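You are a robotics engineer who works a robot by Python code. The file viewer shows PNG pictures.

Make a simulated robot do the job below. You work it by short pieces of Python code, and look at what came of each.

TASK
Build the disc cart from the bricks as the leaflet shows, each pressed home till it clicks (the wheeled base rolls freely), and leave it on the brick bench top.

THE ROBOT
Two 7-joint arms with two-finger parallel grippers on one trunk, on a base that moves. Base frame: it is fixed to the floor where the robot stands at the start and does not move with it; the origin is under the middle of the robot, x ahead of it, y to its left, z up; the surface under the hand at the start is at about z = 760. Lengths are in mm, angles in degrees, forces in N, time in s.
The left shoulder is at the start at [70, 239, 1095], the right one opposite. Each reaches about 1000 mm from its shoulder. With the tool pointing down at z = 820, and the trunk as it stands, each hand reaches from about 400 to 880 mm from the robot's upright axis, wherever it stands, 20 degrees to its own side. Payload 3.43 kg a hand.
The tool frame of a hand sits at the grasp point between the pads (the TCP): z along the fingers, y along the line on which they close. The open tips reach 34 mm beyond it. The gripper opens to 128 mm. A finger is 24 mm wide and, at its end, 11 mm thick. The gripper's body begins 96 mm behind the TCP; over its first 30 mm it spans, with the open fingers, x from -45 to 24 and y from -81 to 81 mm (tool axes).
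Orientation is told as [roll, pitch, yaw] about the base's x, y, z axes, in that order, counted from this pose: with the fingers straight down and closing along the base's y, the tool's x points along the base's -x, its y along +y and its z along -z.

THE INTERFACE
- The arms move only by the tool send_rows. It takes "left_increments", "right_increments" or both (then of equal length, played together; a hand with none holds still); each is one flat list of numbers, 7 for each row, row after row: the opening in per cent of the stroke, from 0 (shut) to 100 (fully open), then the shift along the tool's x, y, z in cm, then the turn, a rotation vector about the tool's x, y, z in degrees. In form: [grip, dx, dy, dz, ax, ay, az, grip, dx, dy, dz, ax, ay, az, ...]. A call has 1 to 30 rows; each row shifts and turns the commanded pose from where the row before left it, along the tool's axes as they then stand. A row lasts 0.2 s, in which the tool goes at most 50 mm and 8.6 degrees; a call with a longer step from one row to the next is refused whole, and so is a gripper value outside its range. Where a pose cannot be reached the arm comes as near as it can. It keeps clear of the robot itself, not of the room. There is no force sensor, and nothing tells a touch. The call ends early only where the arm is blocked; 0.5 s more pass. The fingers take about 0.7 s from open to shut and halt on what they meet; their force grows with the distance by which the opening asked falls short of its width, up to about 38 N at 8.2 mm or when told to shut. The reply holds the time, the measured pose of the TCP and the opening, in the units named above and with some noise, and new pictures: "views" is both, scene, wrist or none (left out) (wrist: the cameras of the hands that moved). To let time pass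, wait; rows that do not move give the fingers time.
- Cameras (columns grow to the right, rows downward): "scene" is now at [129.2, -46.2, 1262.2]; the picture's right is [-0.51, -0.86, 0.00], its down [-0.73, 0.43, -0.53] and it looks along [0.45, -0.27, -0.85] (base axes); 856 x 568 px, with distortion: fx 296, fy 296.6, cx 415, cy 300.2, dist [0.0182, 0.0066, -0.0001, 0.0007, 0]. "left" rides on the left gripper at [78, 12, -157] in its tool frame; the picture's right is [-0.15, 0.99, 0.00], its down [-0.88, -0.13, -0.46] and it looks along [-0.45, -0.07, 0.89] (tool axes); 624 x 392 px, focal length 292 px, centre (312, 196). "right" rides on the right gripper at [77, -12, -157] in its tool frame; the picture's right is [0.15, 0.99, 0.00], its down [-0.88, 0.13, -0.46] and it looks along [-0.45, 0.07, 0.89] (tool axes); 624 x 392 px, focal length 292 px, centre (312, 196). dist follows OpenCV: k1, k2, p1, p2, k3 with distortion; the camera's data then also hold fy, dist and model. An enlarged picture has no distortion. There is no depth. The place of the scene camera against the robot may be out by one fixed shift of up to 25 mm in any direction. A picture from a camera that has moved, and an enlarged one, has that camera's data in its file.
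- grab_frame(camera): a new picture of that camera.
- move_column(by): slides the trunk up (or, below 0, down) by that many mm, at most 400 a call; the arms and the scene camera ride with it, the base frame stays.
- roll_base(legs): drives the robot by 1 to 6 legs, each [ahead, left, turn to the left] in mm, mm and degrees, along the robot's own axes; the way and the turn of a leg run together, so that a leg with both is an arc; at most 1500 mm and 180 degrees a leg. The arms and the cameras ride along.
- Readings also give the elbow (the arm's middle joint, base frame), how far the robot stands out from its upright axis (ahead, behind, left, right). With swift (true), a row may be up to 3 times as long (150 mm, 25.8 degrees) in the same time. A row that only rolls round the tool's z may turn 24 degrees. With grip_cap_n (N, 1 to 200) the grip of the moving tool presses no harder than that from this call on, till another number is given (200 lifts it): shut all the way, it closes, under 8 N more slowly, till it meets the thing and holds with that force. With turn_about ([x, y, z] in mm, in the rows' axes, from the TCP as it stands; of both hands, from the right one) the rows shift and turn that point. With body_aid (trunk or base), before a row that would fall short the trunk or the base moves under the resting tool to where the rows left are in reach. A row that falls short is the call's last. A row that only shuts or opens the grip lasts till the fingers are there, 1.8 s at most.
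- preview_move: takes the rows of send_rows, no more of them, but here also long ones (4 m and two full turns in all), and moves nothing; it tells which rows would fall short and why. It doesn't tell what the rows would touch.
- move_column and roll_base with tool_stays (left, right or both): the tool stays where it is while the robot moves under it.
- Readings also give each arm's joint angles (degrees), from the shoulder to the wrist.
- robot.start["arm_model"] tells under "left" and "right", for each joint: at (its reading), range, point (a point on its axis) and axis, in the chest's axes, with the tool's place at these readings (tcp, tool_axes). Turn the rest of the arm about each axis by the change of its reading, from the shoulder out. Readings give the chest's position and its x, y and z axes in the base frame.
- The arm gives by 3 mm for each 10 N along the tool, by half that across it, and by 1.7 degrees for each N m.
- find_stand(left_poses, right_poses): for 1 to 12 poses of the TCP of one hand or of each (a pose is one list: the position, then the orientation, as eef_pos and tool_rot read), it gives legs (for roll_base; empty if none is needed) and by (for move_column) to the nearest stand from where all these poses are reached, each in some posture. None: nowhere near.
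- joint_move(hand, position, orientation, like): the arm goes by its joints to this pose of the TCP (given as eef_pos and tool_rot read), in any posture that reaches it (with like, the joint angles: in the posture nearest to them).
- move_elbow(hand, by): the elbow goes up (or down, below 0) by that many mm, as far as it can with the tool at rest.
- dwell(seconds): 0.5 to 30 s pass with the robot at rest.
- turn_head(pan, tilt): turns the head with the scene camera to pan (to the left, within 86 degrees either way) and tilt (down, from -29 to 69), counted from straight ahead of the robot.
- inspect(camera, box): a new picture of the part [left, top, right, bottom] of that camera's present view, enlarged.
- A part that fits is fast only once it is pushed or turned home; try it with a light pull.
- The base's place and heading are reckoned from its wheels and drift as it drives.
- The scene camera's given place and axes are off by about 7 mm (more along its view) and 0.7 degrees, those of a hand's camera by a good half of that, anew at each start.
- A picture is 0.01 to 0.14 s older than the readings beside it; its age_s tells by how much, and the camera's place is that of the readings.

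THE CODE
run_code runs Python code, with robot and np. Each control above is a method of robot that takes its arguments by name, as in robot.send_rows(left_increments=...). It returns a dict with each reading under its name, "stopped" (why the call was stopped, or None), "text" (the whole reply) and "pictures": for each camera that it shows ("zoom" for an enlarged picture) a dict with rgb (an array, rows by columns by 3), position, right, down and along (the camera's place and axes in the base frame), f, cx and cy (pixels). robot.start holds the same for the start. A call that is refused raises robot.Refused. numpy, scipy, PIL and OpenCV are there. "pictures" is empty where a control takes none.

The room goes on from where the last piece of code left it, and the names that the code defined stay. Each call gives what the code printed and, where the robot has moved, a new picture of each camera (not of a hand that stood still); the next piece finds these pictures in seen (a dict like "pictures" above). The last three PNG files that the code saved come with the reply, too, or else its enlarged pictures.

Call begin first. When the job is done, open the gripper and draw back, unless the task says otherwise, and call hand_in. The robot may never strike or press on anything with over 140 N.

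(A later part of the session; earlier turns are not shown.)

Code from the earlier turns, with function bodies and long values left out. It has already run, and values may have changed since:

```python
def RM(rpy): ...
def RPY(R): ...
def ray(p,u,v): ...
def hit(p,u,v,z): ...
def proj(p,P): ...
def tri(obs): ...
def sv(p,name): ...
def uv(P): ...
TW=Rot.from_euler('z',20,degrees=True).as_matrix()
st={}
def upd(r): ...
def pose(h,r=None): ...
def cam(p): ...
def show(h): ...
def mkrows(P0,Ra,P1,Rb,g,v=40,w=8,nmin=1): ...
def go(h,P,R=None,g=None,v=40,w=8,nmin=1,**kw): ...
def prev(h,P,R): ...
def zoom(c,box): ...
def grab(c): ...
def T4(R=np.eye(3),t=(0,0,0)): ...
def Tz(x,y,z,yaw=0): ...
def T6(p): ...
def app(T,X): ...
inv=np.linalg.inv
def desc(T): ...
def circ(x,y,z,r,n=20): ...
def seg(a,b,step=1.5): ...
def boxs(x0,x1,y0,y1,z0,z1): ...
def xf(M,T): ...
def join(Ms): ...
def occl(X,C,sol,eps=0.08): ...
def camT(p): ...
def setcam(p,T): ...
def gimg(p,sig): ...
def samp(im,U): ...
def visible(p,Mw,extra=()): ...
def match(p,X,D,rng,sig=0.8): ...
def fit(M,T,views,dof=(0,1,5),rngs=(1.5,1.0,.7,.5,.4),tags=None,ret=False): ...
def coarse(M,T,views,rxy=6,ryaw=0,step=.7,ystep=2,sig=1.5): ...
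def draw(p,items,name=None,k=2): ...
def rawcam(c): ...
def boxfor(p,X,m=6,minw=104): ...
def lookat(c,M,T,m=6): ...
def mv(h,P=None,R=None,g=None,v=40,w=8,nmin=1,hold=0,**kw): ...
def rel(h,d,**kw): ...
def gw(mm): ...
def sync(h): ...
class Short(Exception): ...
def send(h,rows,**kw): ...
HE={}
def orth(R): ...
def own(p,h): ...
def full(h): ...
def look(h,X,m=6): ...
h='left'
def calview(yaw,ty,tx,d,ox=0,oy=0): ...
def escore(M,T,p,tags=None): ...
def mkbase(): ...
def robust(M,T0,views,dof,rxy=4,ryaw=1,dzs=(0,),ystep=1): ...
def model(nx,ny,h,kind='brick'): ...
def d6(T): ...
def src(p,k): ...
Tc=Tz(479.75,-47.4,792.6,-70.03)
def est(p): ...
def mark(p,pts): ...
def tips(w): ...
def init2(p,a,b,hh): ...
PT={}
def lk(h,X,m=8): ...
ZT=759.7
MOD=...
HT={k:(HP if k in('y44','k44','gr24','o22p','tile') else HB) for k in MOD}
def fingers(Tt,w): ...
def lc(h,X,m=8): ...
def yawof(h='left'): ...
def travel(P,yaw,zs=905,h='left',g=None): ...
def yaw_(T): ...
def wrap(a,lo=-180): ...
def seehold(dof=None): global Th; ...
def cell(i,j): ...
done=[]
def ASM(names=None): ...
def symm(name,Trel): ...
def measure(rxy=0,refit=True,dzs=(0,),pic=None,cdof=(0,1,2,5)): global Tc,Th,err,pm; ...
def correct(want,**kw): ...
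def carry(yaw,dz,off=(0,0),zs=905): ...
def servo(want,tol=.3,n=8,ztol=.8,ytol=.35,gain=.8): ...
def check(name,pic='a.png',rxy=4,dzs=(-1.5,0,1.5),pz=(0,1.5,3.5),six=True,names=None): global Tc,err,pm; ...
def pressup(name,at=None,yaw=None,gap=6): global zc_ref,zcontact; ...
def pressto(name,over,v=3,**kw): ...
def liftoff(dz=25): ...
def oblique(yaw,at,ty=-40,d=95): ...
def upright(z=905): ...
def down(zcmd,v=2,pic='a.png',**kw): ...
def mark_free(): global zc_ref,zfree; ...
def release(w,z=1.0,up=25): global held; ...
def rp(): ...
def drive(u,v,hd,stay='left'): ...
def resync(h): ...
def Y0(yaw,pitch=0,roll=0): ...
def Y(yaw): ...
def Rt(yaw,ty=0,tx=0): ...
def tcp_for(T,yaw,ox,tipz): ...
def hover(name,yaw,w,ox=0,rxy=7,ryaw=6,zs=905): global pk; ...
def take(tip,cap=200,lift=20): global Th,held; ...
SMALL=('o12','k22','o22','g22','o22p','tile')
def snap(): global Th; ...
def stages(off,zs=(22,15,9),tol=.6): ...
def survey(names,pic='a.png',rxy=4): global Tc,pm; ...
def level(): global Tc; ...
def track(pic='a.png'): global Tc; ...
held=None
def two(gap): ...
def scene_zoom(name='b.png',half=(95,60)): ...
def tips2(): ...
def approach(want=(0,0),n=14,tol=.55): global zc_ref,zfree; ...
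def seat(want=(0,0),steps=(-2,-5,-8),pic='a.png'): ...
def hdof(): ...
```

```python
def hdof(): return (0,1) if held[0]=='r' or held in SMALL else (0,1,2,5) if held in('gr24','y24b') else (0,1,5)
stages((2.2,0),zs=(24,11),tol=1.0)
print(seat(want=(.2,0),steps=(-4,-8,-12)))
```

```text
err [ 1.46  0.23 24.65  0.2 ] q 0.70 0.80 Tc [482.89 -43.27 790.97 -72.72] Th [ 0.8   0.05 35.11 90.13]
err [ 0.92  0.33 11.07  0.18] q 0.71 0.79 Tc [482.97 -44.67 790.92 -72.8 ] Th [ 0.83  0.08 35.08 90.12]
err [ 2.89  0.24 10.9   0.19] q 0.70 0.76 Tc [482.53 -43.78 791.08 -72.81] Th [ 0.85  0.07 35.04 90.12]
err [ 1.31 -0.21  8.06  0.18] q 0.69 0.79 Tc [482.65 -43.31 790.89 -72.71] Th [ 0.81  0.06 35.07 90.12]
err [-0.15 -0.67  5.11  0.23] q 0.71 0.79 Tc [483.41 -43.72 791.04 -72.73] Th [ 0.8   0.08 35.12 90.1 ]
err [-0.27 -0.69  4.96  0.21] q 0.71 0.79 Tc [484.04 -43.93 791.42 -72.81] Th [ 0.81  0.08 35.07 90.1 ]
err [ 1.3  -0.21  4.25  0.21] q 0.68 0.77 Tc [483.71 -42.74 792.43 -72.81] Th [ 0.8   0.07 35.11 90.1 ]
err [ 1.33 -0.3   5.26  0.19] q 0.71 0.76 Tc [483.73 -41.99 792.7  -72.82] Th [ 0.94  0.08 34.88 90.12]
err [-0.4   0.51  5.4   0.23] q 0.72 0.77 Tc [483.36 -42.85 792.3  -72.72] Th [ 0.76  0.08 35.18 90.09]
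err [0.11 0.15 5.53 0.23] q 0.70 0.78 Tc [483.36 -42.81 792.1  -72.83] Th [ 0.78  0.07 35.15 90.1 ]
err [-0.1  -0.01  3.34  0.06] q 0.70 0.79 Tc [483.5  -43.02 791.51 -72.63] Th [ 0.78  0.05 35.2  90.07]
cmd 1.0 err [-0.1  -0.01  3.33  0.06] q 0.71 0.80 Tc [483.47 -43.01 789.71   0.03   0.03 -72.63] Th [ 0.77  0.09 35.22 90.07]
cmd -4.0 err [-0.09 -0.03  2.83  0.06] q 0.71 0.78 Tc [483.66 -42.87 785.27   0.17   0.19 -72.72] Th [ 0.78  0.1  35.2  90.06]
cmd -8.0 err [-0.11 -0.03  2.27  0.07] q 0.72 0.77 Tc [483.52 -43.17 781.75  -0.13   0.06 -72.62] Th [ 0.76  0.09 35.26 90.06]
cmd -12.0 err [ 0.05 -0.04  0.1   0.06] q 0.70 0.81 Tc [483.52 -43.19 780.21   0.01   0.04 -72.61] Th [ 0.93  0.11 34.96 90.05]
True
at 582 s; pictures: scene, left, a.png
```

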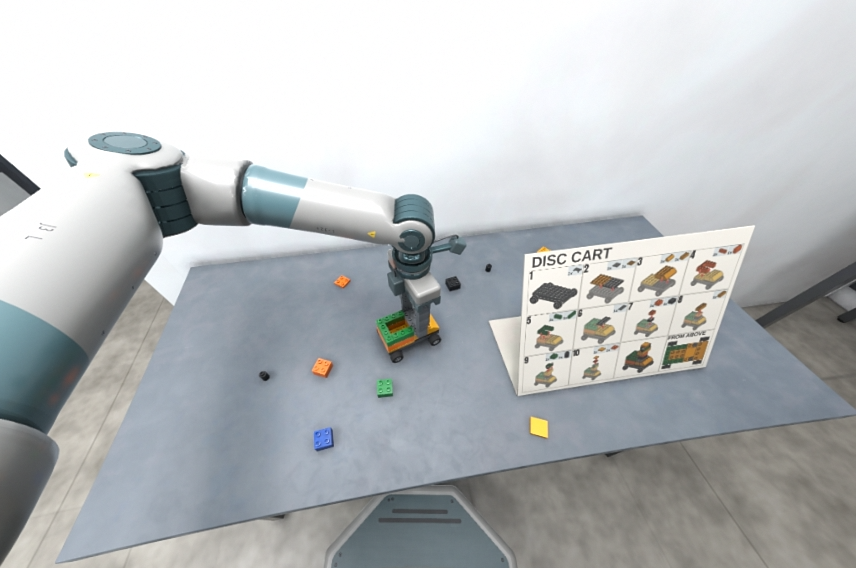

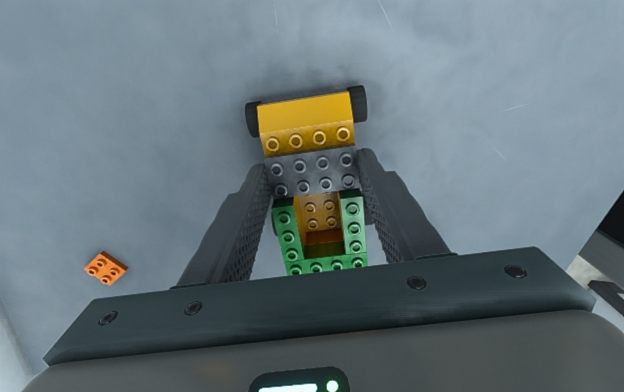

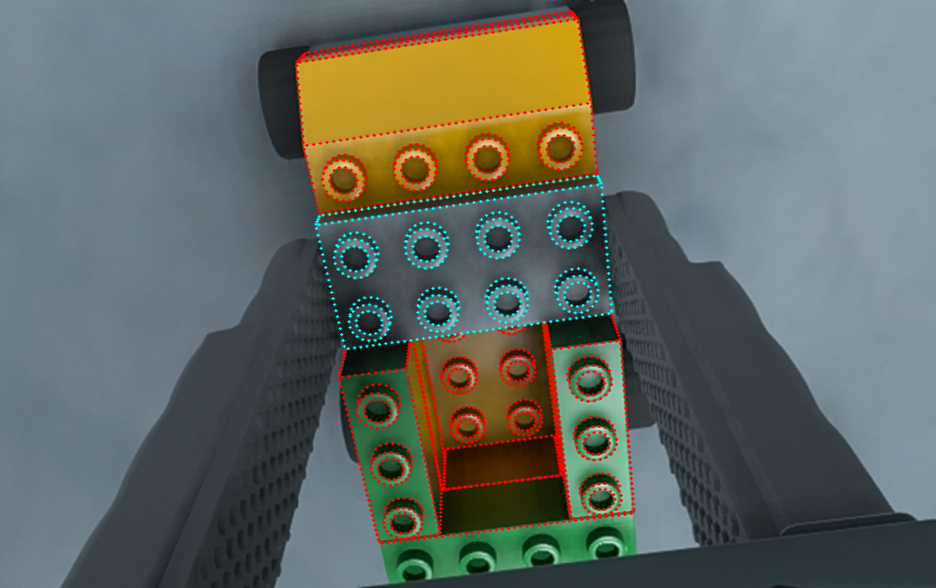

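```python
down(-14);release(78,z=0,up=45);check('gr24',pic=None);done.append('gr24')
print(prev(h,[626,-191,800],Y(10)))
hover('k22',10,48,ox=-1,zs=920);show(h)
p=take(7);snap()
Tc[2,3]=791.5
carry(180,26,off=(2,0),zs=920)
measure(rxy=7,dzs=(-2,0,2),pic='a.png')
```

```text
cmd -14.0 err [ 0.06 -0.04  0.08  0.05] q 0.69 0.79 Tc [483.56 -43.26 778.24 -72.7 ] Th [ 0.94  0.11 34.94 90.05]
gr24 off [ 0.06  0.06  0.12  0.43 -0.3  -0.19] q 0.66 0.82 Tc [482.05 -43.12 790.82 -72.33]
every row is in reach
far [ 625.5  -188.02   99.91] 0.92
near [ 624.26 -186.35  761.02   99.97] 0.97 free z [ 624.38 -186.34  760.65   99.96] 0.97
left P [ 625.76 -189.82  823.  ] rpy [ 0.2  0.1 10. ] w 47.7 q [80.9, -4.1, -100.7, 54.7, -91.8, 76.7, -100.1] elb [ 480.67  107.06 1140.5 ]
width 31.0 30.2
expected [ -1.   0.  41. 180.   0.  90.] 
held [ -2.27  -0.02  43.19 180.     0.    89.83] 0.95 
6dof [  -2.18   -0.05   43.29 -179.56   -0.09   89.89] 0.93
err [ 1.18  0.62 26.25  0.14] q 0.68 0.76 Tc [481.66 -43.96 791.26 -72.24] Th [-2.26 -0.04 43.19 89.9 ]
at 605 s; pictures: scene, left, a.png
```

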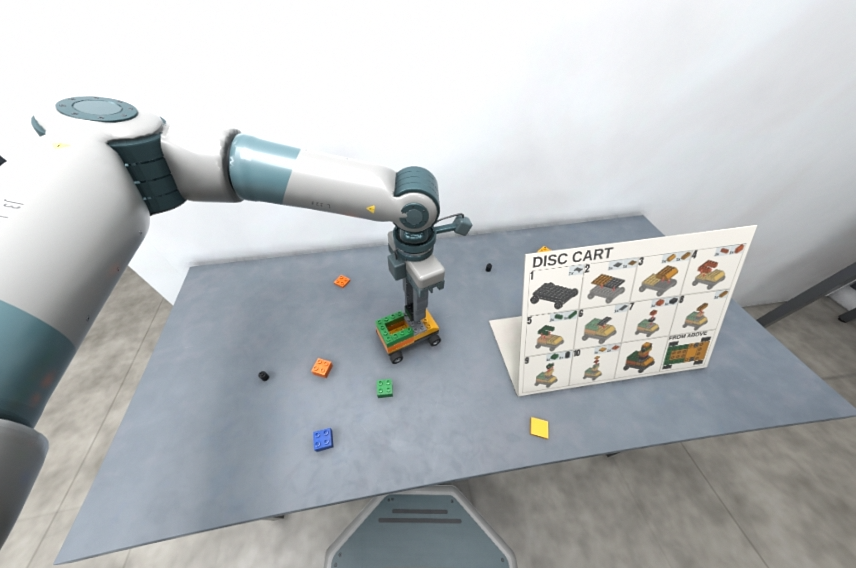

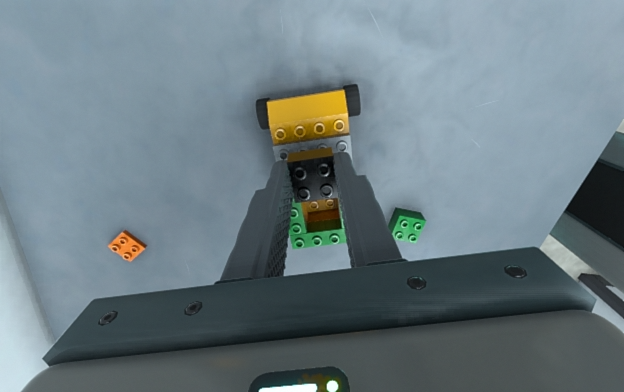

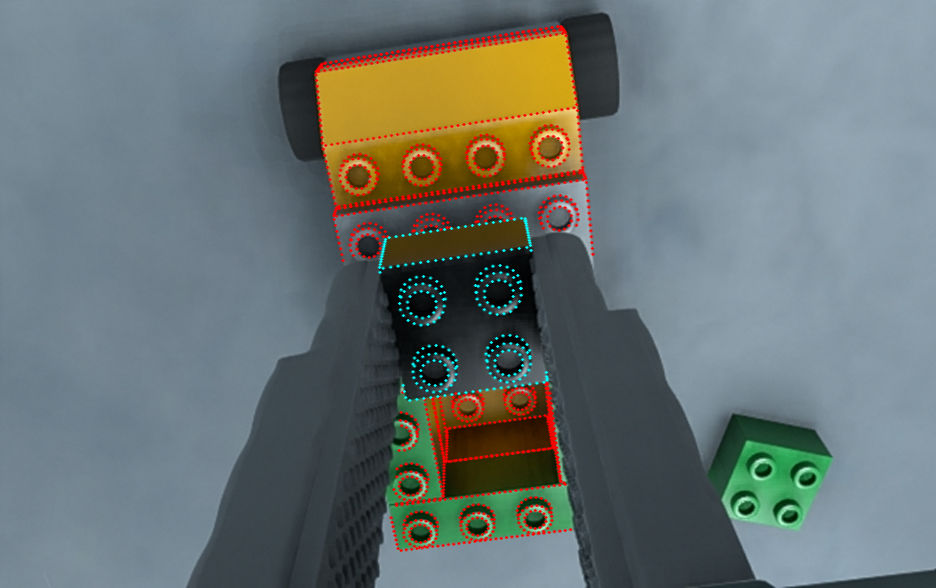

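```python
stages((1.2,0),zs=(18,10),tol=1.0)
ok=seat(want=(.1,0),steps=(-2,-5,-8));print(ok)
if ok:
    release(42,z=0,up=45);check('k22',pic=None,six=False);done.append('k22')
    hover('o22',54,48,zs=930)
    p=take(5);snap()
    Tc[2,3]=791.5
    carry(180,18,zs=930)
    measure(rxy=7,dzs=(-2,0,2),pic='a.png')
```

```text
err [ 0.59  0.16 17.43  0.13] q 0.68 0.79 Tc [481.78 -44.6  791.82 -72.23] Th [-2.23 -0.05 43.19 89.9 ]
err [ 1.87 -0.55 10.56  0.12] q 0.68 0.75 Tc [482.09 -43.79 791.27 -72.22] Th [-2.23 -0.04 43.19 89.9 ]
err [ 0.59 -0.25  7.81  0.13] q 0.69 0.72 Tc [482.19 -43.7  791.02 -72.23] Th [-2.25 -0.05 43.19 89.9 ]
err [ 0.27 -0.32  4.82  0.14] q 0.70 0.73 Tc [482.34 -43.61 791.49 -72.24] Th [-2.23 -0.04 43.19 89.9 ]
err [ 0.08 -0.45  2.95  0.13] q 0.68 0.74 Tc [482.67 -43.61 791.35 -72.23] Th [-2.25 -0.03 43.19 89.9 ]
cmd 1.0 err [ 0.12 -0.33  2.77  0.12] q 0.67 0.70 Tc [482.54 -43.53 789.77   0.     0.15 -72.22] Th [-2.24 -0.05 43.19 89.9 ]
cmd -2.0 err [ 0.12 -0.36  2.79  0.1 ] q 0.69 0.72 Tc [482.59 -43.57 786.75   0.08   0.15 -72.2 ] Th [-2.25 -0.   43.19 89.9 ]
cmd -5.0 err [ 0.13 -0.34  2.77  0.09] q 0.68 0.71 Tc [482.58 -43.59 783.75  -0.     0.13 -72.29] Th [-2.25 -0.04 43.19 89.9 ]
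cmd -8.0 err [ 0.13 -0.37  2.76  0.08] q 0.68 0.71 Tc [482.68 -43.56 780.77   0.02   0.14 -72.28] Th [-2.24 -0.03 43.19 89.9 ]
False
at 611 s; pictures: scene, left, a.png
```

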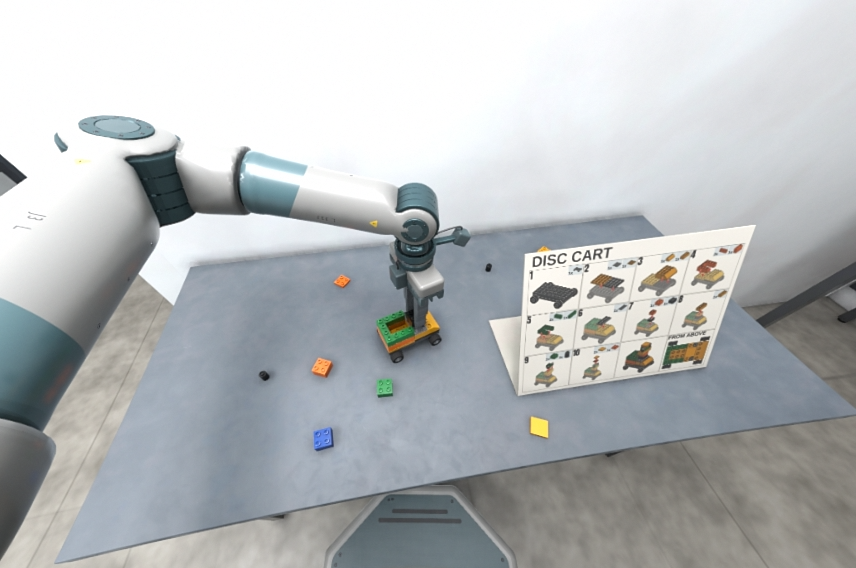

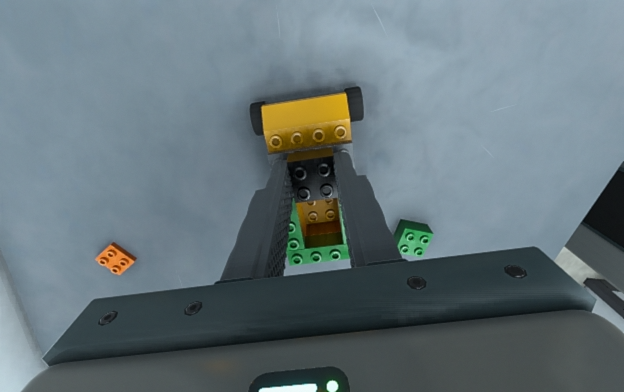

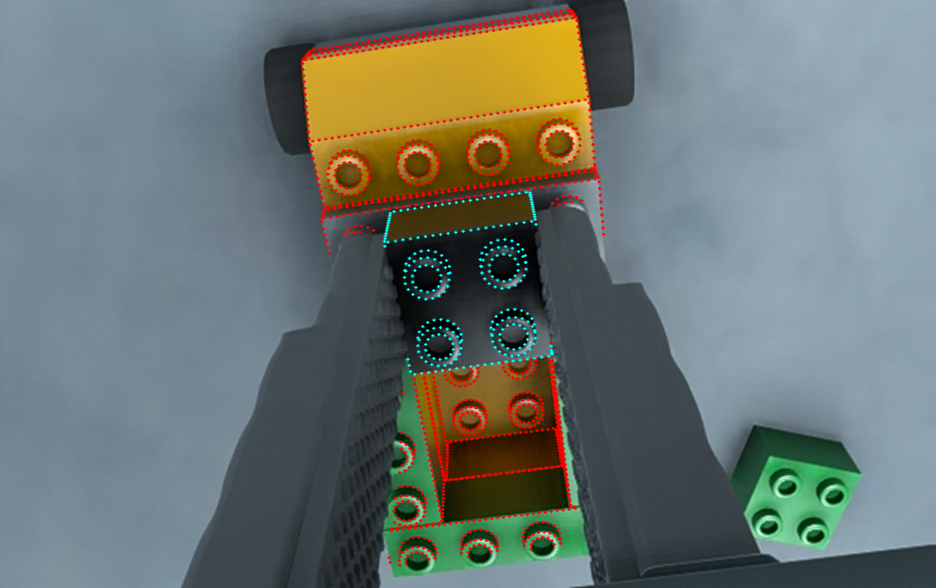

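```python
def nudge(n=6,tol=.18):
    for i in range(n):
        if max(abs(err[:2]))<tol: return True
        rel(h,Tc[:3,:3]@[*(-np.clip(err[:2]*1.3,-.7,.7)),0]);measure(dzs=(0,-.7,.7))
    return False
down(3.0,pic=None)
print(nudge())
for zc in(1,-2,-5,-8):
    down(zc)
```

```text
cmd 3.0 err [ 0.13 -0.34  2.75  0.13] q 0.69 0.68 Tc [482.55 -43.69 791.74 -72.33] Th [-2.24 -0.04 43.19 89.9 ]
err [ 0.16 -0.42  3.1   0.12] q 0.69 0.72 Tc [483.05 -43.32 791.39 -72.32] Th [-2.24 -0.04 43.19 89.9 ]
err [0.45 0.31 3.31 0.1 ] q 0.69 0.68 Tc [482.72 -42.92 791.18 -72.3 ] Th [-2.23 -0.03 43.19 89.9 ]
err [-0.07 -0.36  2.67  0.15] q 0.70 0.74 Tc [482.94 -42.76 791.82 -72.35] Th [-2.24 -0.01 43.19 89.9 ]
err [-0.21 -0.42  2.6   0.13] q 0.68 0.72 Tc [483.53 -42.81 791.89 -72.33] Th [-2.26 -0.03 43.19 89.9 ]
err [0.07 1.05 2.94 0.13] q 0.70 0.71 Tc [482.61 -43.11 791.55 -72.33] Th [-2.24 -0.07 43.19 89.9 ]
err [-0.48  0.5   3.03  0.16] q 0.67 0.75 Tc [482.64 -43.56 791.46 -72.36] Th [-2.26 -0.03 43.19 89.9 ]
False
cmd 1.0 err [-0.65  0.06  2.09 -0.14] q 0.70 0.73 Tc [482.99 -43.66 790.39 -72.06] Th [-2.23 -0.04 43.19 89.9 ]
cmd -2.0 err [-0.64  0.02  1.77 -0.12] q 0.68 0.70 Tc [483.1  -43.52 787.72 -72.08] Th [-2.25  0.   43.19 89.9 ]
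cmd -5.0 err [-0.64  0.06 -0.81 -0.17] q 0.67 0.72 Tc [482.98 -43.56 787.3  -72.03] Th [-2.25  0.   43.19 89.9 ]
cmd -8.0 err [-0.65  0.05 -1.39 -0.17] q 0.66 0.72 Tc [483.01 -43.63 784.88 -72.03] Th [-2.26  0.   43.19 89.9 ]
at 618 s; pictures: scene, left, a.png
```

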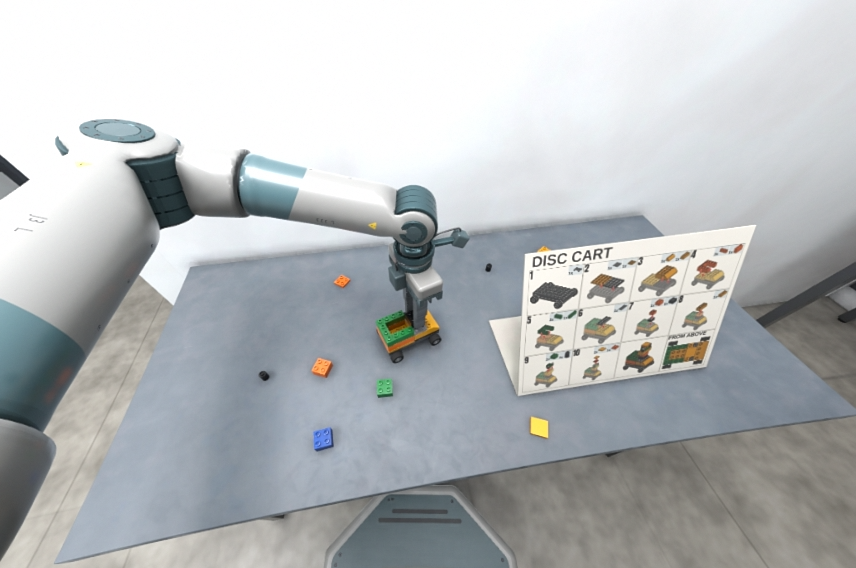

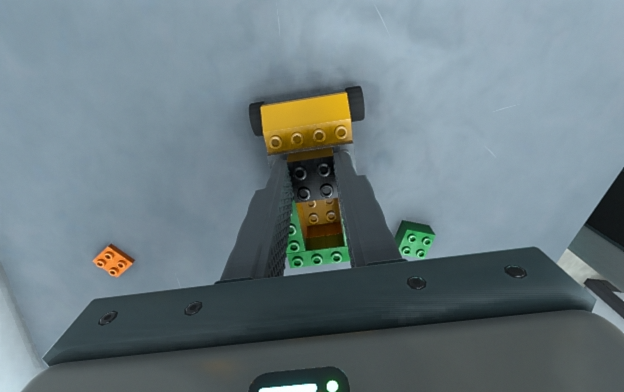

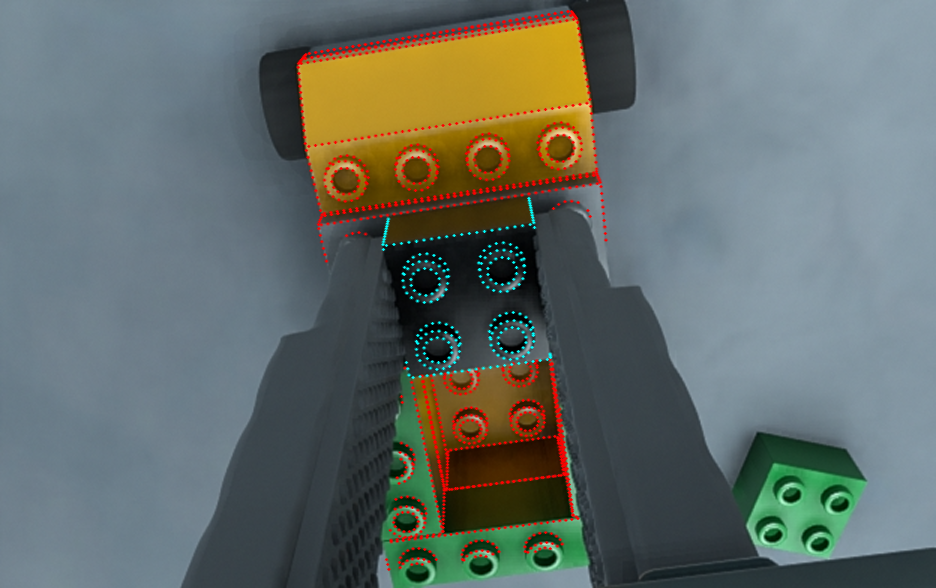

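```python
zfree-=1.4
release(42,z=0,up=45);check('k22',pic=None,six=False);done.append('k22')
def take(tip,cap=200,lift=20):
    global Th,held
    h='left';name=pk['name'];T=pk['T'];R=Y(pk['yaw']);M=MOD[name];rd=name[0]=='r'
    P=tcp_for(T,pk['yaw'],pk['ox'],T[2,3]+tip)
    mv(h,P+[0,0,4],R,v=8);mv(h,P,v=2)
    dof=(0,1) if rd else (0,1,5)
    p=lc(h,app(T,M['X']),6);ze=ZT-(est(p)[2,3]-p['cmd'][2,3]);T=T.copy();T[2,3]=ze
    T,q=robust(M,T,[p],dof,rxy=3,ryaw=0);Tf,qf=fit(M,T,[p],dof=dof+(2,),rngs=(.6,.4,.3))
    print('at grasp: z est %.2f free %.2f'%(ze,Tf[2,3]),round(q,2),round(qf,2))
    k=.2 if rd else .5;T[:3,3]=(1-k)*T[:3,3]+k*Tf[:3,3];Th=inv(p['Tt'])@T
    mv(h,g=0,hold=5,grip_cap_n=15);w1=st['left_width'];mv(h,g=0,hold=2,grip_cap_n=cap);print('width',w1,st['left_width'])
    Th[1,3]=0;held=name
    rel(h,[0,0,lift],v=8)
    return seehold(dof=dof)
def rebias(dz):
    """the held part is really dz higher than measured: slide it along the view ray"""
    global Th
    c_=Th[:3,3]+Th[:3,:3]@[0,0,HT[held]];d=c_-HE['left'][:3,3];up=Th[:3,2];Th[:3,3]+=d*dz/(d@up)
hover('o22',54,48,zs=930)
p=take(5);snap()
Tc[2,3]=791.5
carry(180,18,zs=930)
measure(rxy=7,dzs=(-2,0,2),pic='a.png')
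```

```text
k22 off [-0.33 -0.01 -0.93  0.    0.   -0.09] q 0.68 0.67 Tc [483.41 -44.64 792.63 -72.  ]
far [436.72 156.26  64.16] 0.98
near [437.45 155.15 758.74  64.13] 0.99 free z [437.48 155.19 758.57  64.13] 0.99
at grasp: z est 758.45 free 758.06 0.98 0.99
width 31.0 30.3
expected [   0.66    0.     39.37  179.9     0.1  -179.98] 
held [  0.48   0.04  39.37 179.9    0.1  179.84] 0.95 
6dof [   0.67    0.15   39.13 -179.83   -0.21  179.72] 0.94
err [ 1.36  1.35 18.61  0.23] q 0.61 0.76 Tc [481.74 -43.8  790.89 -71.93] Th [  0.45   0.06  39.37 179.9 ]
at 638 s; pictures: scene, left, a.png
```

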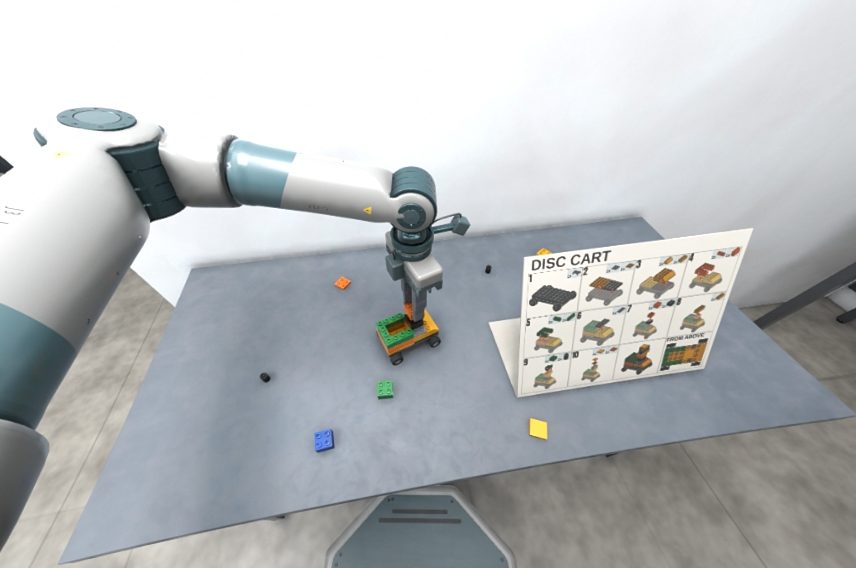

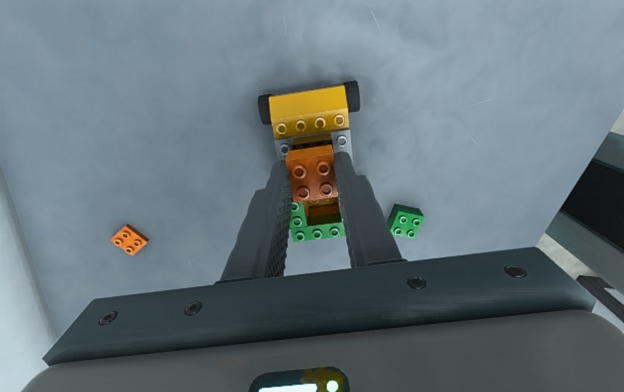

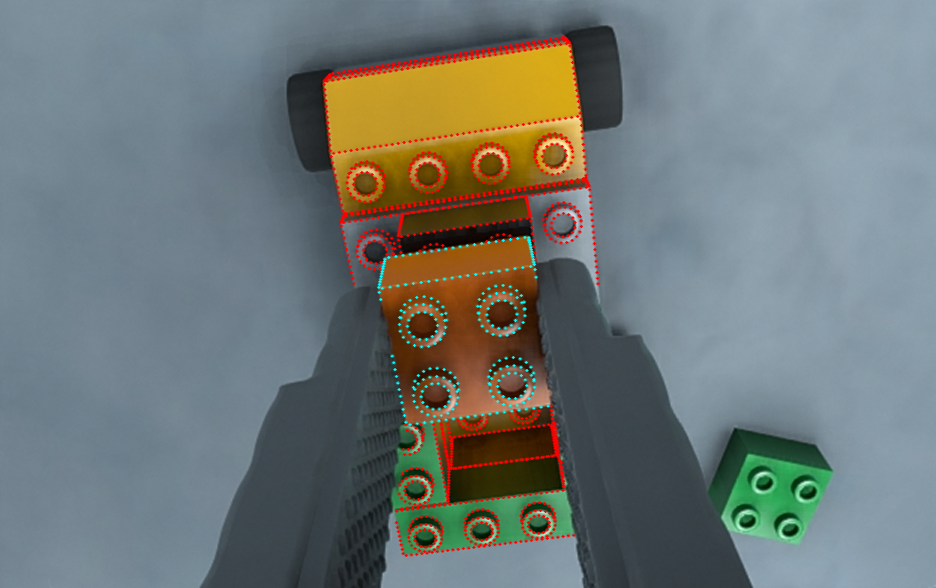

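```python
stages((0,0),zs=(10,),tol=1.0)
ok=seat(steps=(-2,-5,-8));print(ok)
```

```text
err [0.12 0.05 9.41 0.23] q 0.68 0.77 Tc [481.67 -43.69 791.48 -71.93] Th [  0.45   0.04  39.37 179.9 ]
err [-0.2   0.15  4.64  0.24] q 0.68 0.75 Tc [481.63 -43.94 792.13 -71.94] Th [  0.44   0.03  39.37 179.9 ]
err [-0.15 -0.09  3.56  0.18] q 0.67 0.75 Tc [481.88 -43.9  791.37 -71.98] Th [  0.46   0.03  39.37 179.9 ]
cmd 1.0 err [-0.15 -0.13  3.52  0.15] q 0.67 0.79 Tc [481.78 -43.94 789.61  -0.08   0.01 -71.95] Th [  0.47   0.02  39.37 179.9 ]
cmd -2.0 err [-0.18 -0.13  2.84  0.14] q 0.67 0.80 Tc [482.02 -43.93 787.3    0.06   0.02 -71.94] Th [  0.45   0.06  39.37 179.9 ]
cmd -5.0 err [-0.19 -0.16 -0.04  0.19] q 0.67 0.81 Tc [482.24 -43.92 787.17   0.06  -0.02 -71.99] Th [  0.47   0.02  39.37 179.9 ]
cmd -8.0 err [-0.2  -0.18 -0.14  0.17] q 0.68 0.79 Tc [482.29 -43.94 784.27   0.08  -0.04 -71.97] Th [  0.47   0.01  39.37 179.9 ]
True
at 643 s; pictures: scene, left, a.png
```

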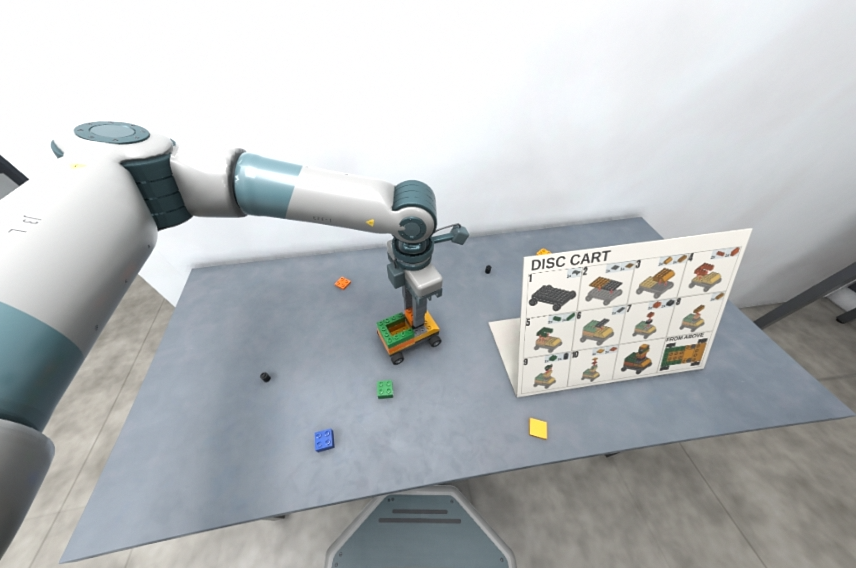

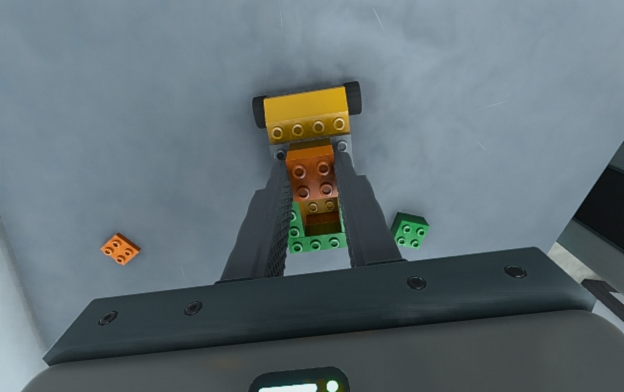

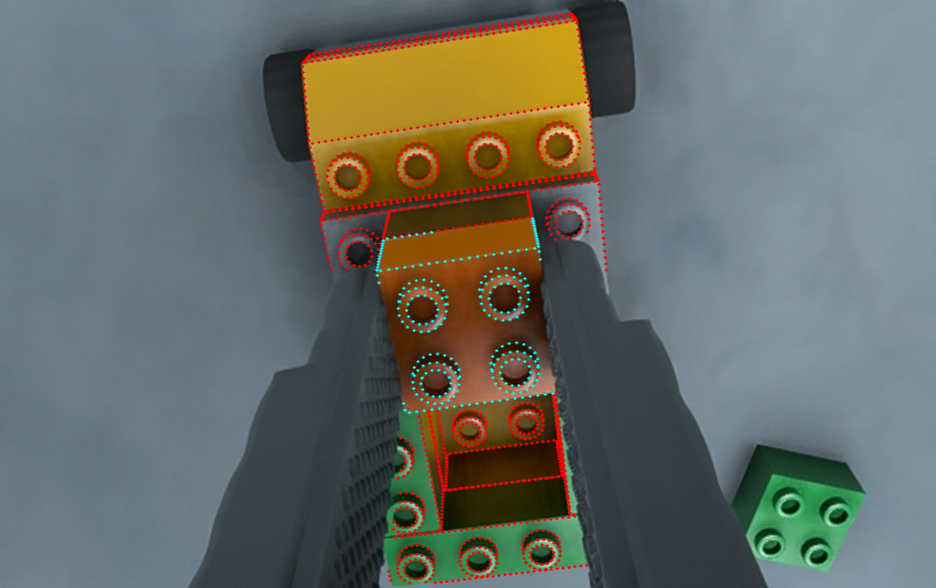

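```python
release(42,z=0,up=45);done.append('o22')
oblique(80,[0,0,35],ty=-35,d=115);show(h)
survey(['o22','k22','gr24','g13b','g13a','g14'])
upright(980);travel([600,-60,980],30,zs=980,g=100)
drive(-15,-300,-20);show(h);show('right')
```

```text
left P [416.16 -53.39 920.6 ] rpy [  0.1 -34.9   8.2] w 128.0 q [101.6, -1.2, -119.3, 131.0, -117.7, 91.5, -25.5] elb [ 486.26  132.93 1290.5 ]
cart [482.83 -42.23 790.92   0.12  -0.2  -72.46] 0.62
   o22 dz -0.04 q 0.60
   k22 dz -0.35 q 0.97
   gr24 dz -0.14 q 0.63
   g13b dz 0.17 q 0.79
   g13a dz 0.00 q 0.52
   g14 dz -0.01 q 0.67
['robot x, y, heading: [-115.0, -280.1, -39.7]', 'stands out: [563.0, 299.0, 718.0, 690.0]'] [ -12.26 -302.54  -19.7 ]
left P [596.26 -60.52 981.8 ] rpy [-0.2  0.  30. ] w 128.0 q [108.6, 72.4, -112.7, 116.7, -87.3, 83.0, -87.2] elb [ 414.37  222.55 1255.9 ]
right P [   4.97 -881.14 1198.  ] rpy [  0.   -0.1 -39.8] w 0.1 q [60.7, 123.0, -34.3, 129.2, -58.2, 102.2, -142.7] elb [-321.6  -840.59 1347.3 ]
at 664 s; pictures: scene, right, left, a.png
```

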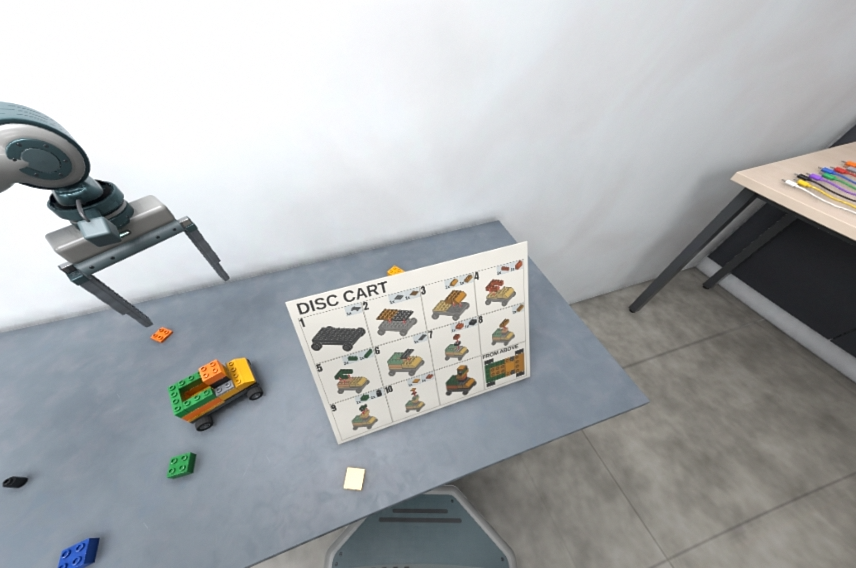

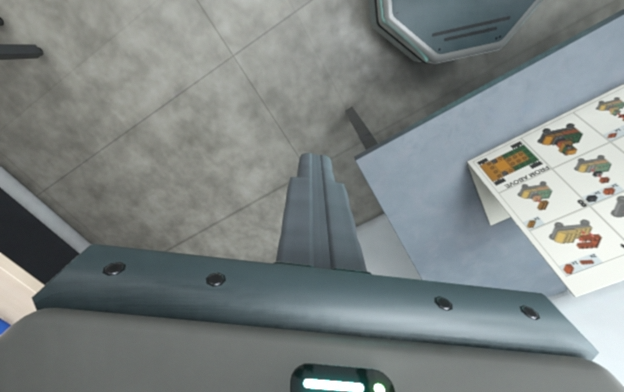

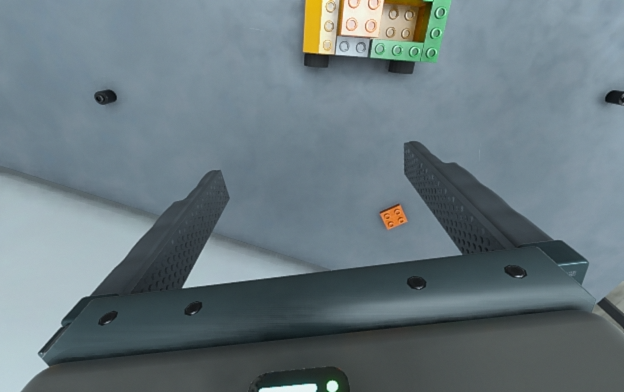

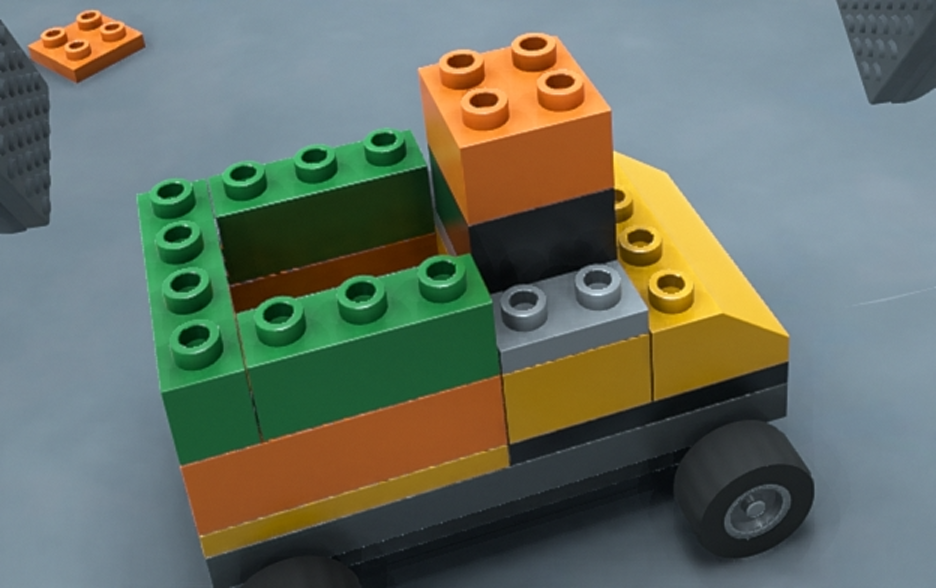

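```python
LEAF=np.array([[305+125*t,v,765+315*t] for t in np.linspace(0,1,12) for v in np.linspace(-258,-695,25)])
def clear():
    C=TW@np.array(st['chest position']);Ax=TW@np.array(st['chest axes']).T;a=np.radians(rp()[2])
    S_=C+np.array([66*np.cos(a)-241*np.sin(a),66*np.sin(a)+241*np.cos(a),0]);E=TW@np.array(st['left_elbow']);P,R=pose('left');W=P-236*R[:,2]
    o=[]
    for A,B in((S_,E),(E,W),(W,P),(P+R@[80,11,-160],W)):
        X=A+np.linspace(0,1,20)[:,None]*(B-A);o.append(np.linalg.norm(X[:,None]-LEAF[None],axis=2).min())
    print('clearance upper,fore,hand,cam',np.round(o),'elbow',E)
for P in([690,-200,980],[690,-380,960],[677,-480,930],[677,-483,880]):
    mv(h,P,Y(32));clear()
```

```text
clearance upper,fore,hand,cam [318. 289. 262. 193.] elbow [ 514.08   90.7  1274.1 ]
clearance upper,fore,hand,cam [243. 246. 258. 189.] elbow [ 558.81  -74.57 1265.2 ]
clearance upper,fore,hand,cam [187. 210. 244. 171.] elbow [ 556.17 -170.25 1239.6 ]
clearance upper,fore,hand,cam [170. 191. 245. 176.] elbow [ 556.91 -177.85 1215.8 ]
at 670 s; pictures: scene, left
```

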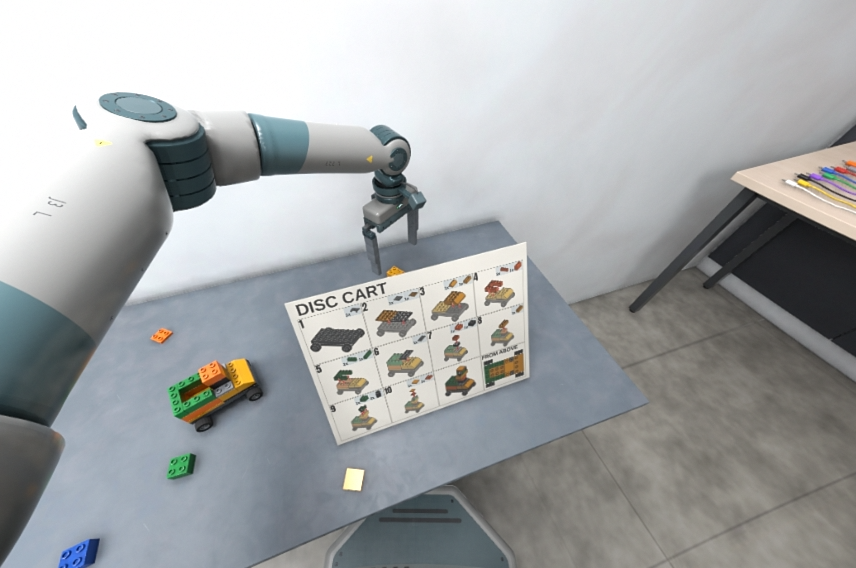

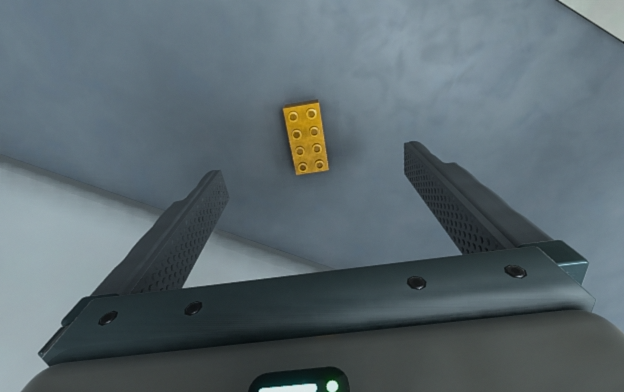

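```python
hover('y24b',32,48,zs=880,rxy=10);clear()
p=take(5);clear()
for P in([677,-480,950],[690,-380,970],[680,-180,970]): mv(h,P,Y(25))
Tc[2,3]=791.5
carry(90,20,zs=970);show(h);clear()
measure(rxy=12,dzs=(-2,0,2),pic='a.png')
```

```text
far [ 677.12 -488.15   32.66] 0.94
near [ 676.34 -488.48  759.46   32.6 ] 0.94 free z [ 676.37 -488.47  759.36   32.6 ] 0.95
clearance upper,fore,hand,cam [140. 161. 246. 194.] elbow [ 549.53 -191.18 1176.6 ]
at grasp: z est 759.84 free 759.91 0.93 0.93
width 31.2 30.7
expected [  -1.16    0.     38.52 -180.      0.1  -179.79] 
held [ -0.93   0.14  38.52 180.     0.1  179.74] 0.92 
6dof [  -0.75    0.21   38.21 -179.86   -0.07  179.75] 0.93
clearance upper,fore,hand,cam [135. 159. 245. 197.] elbow [ 551.49 -193.34 1170.3 ]
left P [484.36 -56.87 920.6 ] rpy [ 0.1  0.  17.8] w 30.7 q [103.2, 79.9, -115.8, 135.9, -97.7, 79.6, -86.4] elb [ 371.65  258.07 1222.1 ]
clearance upper,fore,hand,cam [364. 222. 208. 189.] elbow [ 371.65  258.07 1222.1 ]
err [-4.45  1.1  20.5   0.28] q 0.72 0.84 Tc [482.97 -46.62 791.19 -72.3 ] Th [ -0.86   0.14  38.33 179.83]
at 686 s; pictures: scene, left, a.png
```

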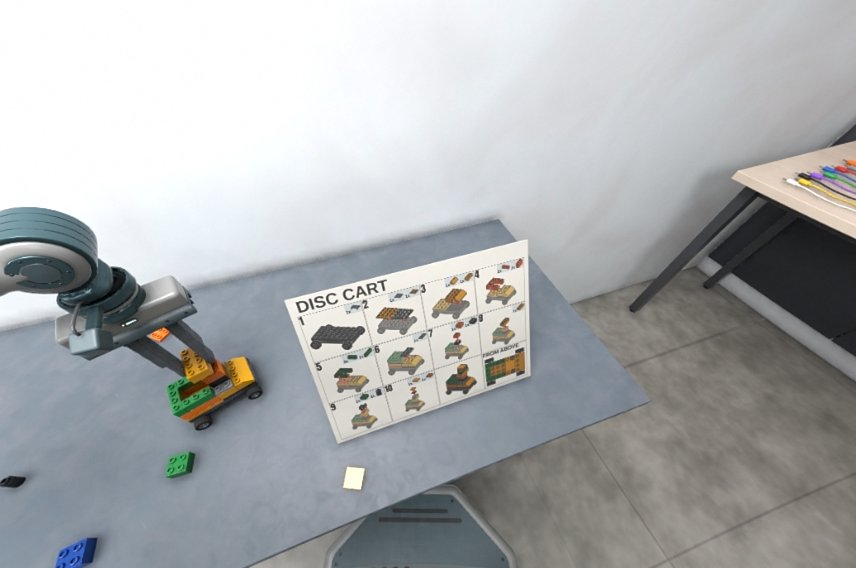

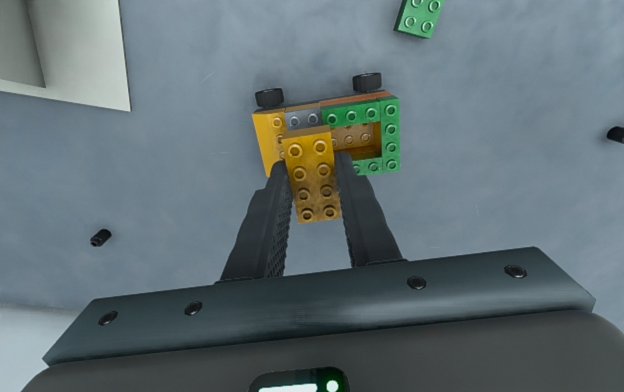

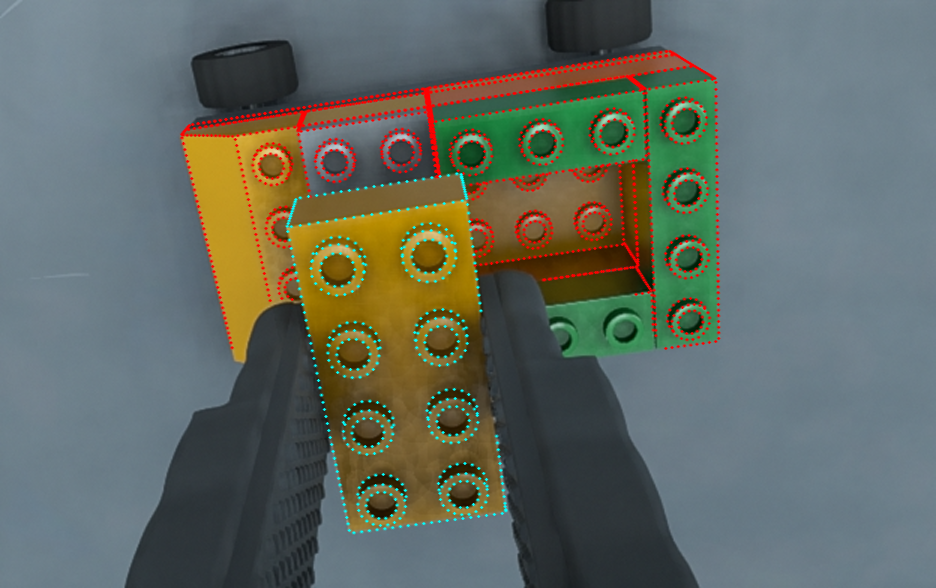

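```python
stages((0,0),zs=(10,),tol=1.0)
ok=seat(steps=(-2,-5,-8));print(ok)
```

```text
err [1.   1.47 9.53 0.25] q 0.78 0.87 Tc [481.28 -46.06 791.57 -72.27] Th [ -0.9    0.12  38.42 179.82]
err [-0.19 -0.47  9.93 -0.23] q 0.75 0.85 Tc [482.18 -46.19 791.57 -72.49] Th [ -0.9    0.12  38.4  179.82]
err [ 0.82  0.27  5.52 -0.29] q 0.79 0.84 Tc [481.52 -45.5  791.41 -72.47] Th [ -0.86   0.11  38.34 179.86]
err [ 0.2   0.6   4.77 -0.24] q 0.77 0.86 Tc [481.02 -45.64 791.92 -72.48] Th [ -0.87   0.12  38.36 179.82]
err [ 0.91 -0.08  5.2  -0.25] q 0.75 0.85 Tc [480.99 -44.75 791.99 -72.49] Th [ -0.88   0.13  38.39 179.84]
err [ 0.02 -0.88  5.62 -0.24] q 0.78 0.85 Tc [481.87 -44.68 791.67 -72.48] Th [ -0.88   0.13  38.38 179.83]
err [ 0.34  0.01  5.13 -0.24] q 0.77 0.86 Tc [481.55 -44.46 791.85 -72.49] Th [ -0.87   0.11  38.37 179.84]
err [ 0.39  0.1   4.77 -0.27] q 0.78 0.85 Tc [481.46 -44.3  789.93 -72.46] Th [ -0.87   0.11  38.32 179.82]
cmd 1.0 err [ 0.41  0.13  4.46 -0.26] q 0.79 0.87 Tc [481.34 -44.51 788.33  -0.14  -0.17 -72.54] Th [ -0.88   0.13  38.39 179.8 ]
cmd -2.0 err [ 0.42  0.16  4.44 -0.3 ] q 0.79 0.86 Tc [481.45 -44.35 785.37  -0.05  -0.13 -72.53] Th [ -0.88   0.13  38.38 179.82]
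cmd -5.0 err [-0.25 -0.26  0.48 -0.24] q 0.80 0.85 Tc [482.84 -44.11 786.54   0.49   0.17 -72.75] Th [ -0.86   0.17  38.27 179.79]
cmd -8.0 err [-0.25 -0.31  0.41 -0.23] q 0.82 0.87 Tc [482.   -45.13 783.48  -0.11  -0.14 -72.39] Th [ -0.88   0.16  38.29 179.82]
True
at 694 s; pictures: scene, left, a.png
```

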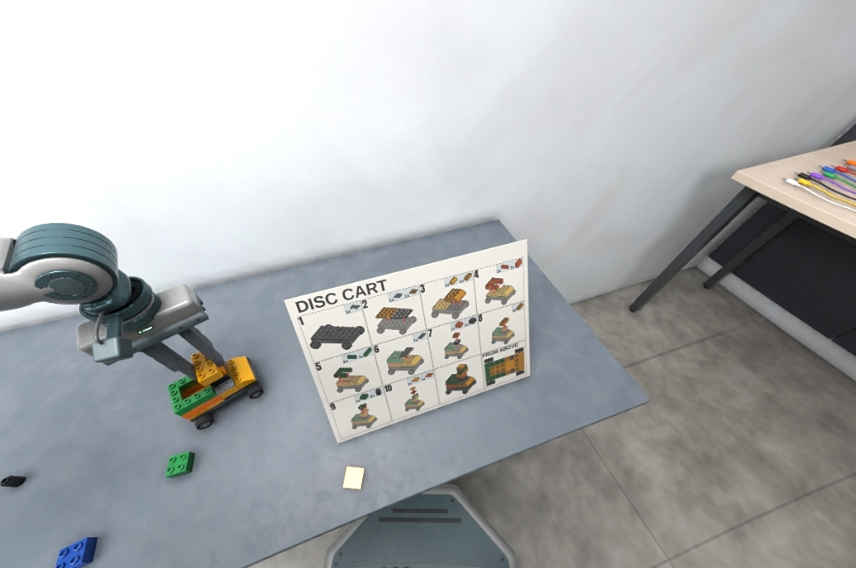

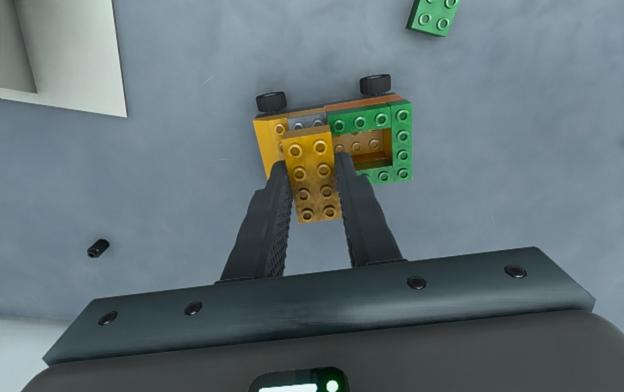

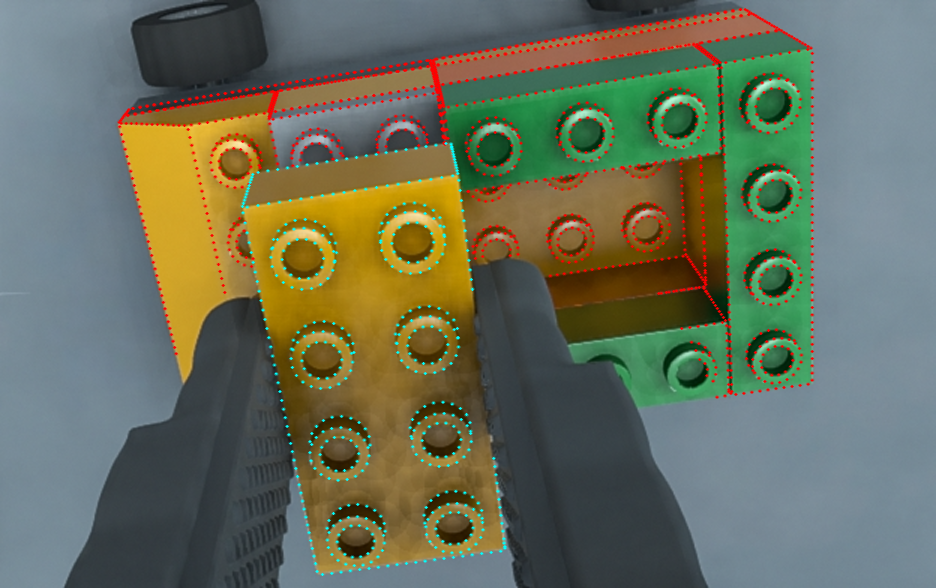

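```python
release(44,z=0,up=45);check('y24b',pic=None);done.append('y24b')
travel([680,-180,970],20,zs=970)
PT['r1'][:2,3]+=[-1,-3]
hover('r1',20,32,zs=940,rxy=9);clear()
```

```text
y24b off [-0.4  -0.39  0.57  0.01 -0.02 -0.26] q 0.75 0.94 Tc [480.52 -45.69 791.59 -72.44]
far [ 666.34 -305.      0.  ] 0.87
near [ 666.5  -304.4   759.24    0.  ] 0.83 free z [ 667.07 -304.26  757.64    0.  ] 0.83
clearance upper,fore,hand,cam [249. 205. 236. 180.] elbow [ 550.82  -10.23 1193.6 ]
at 705 s; pictures: scene, left, a.png
```

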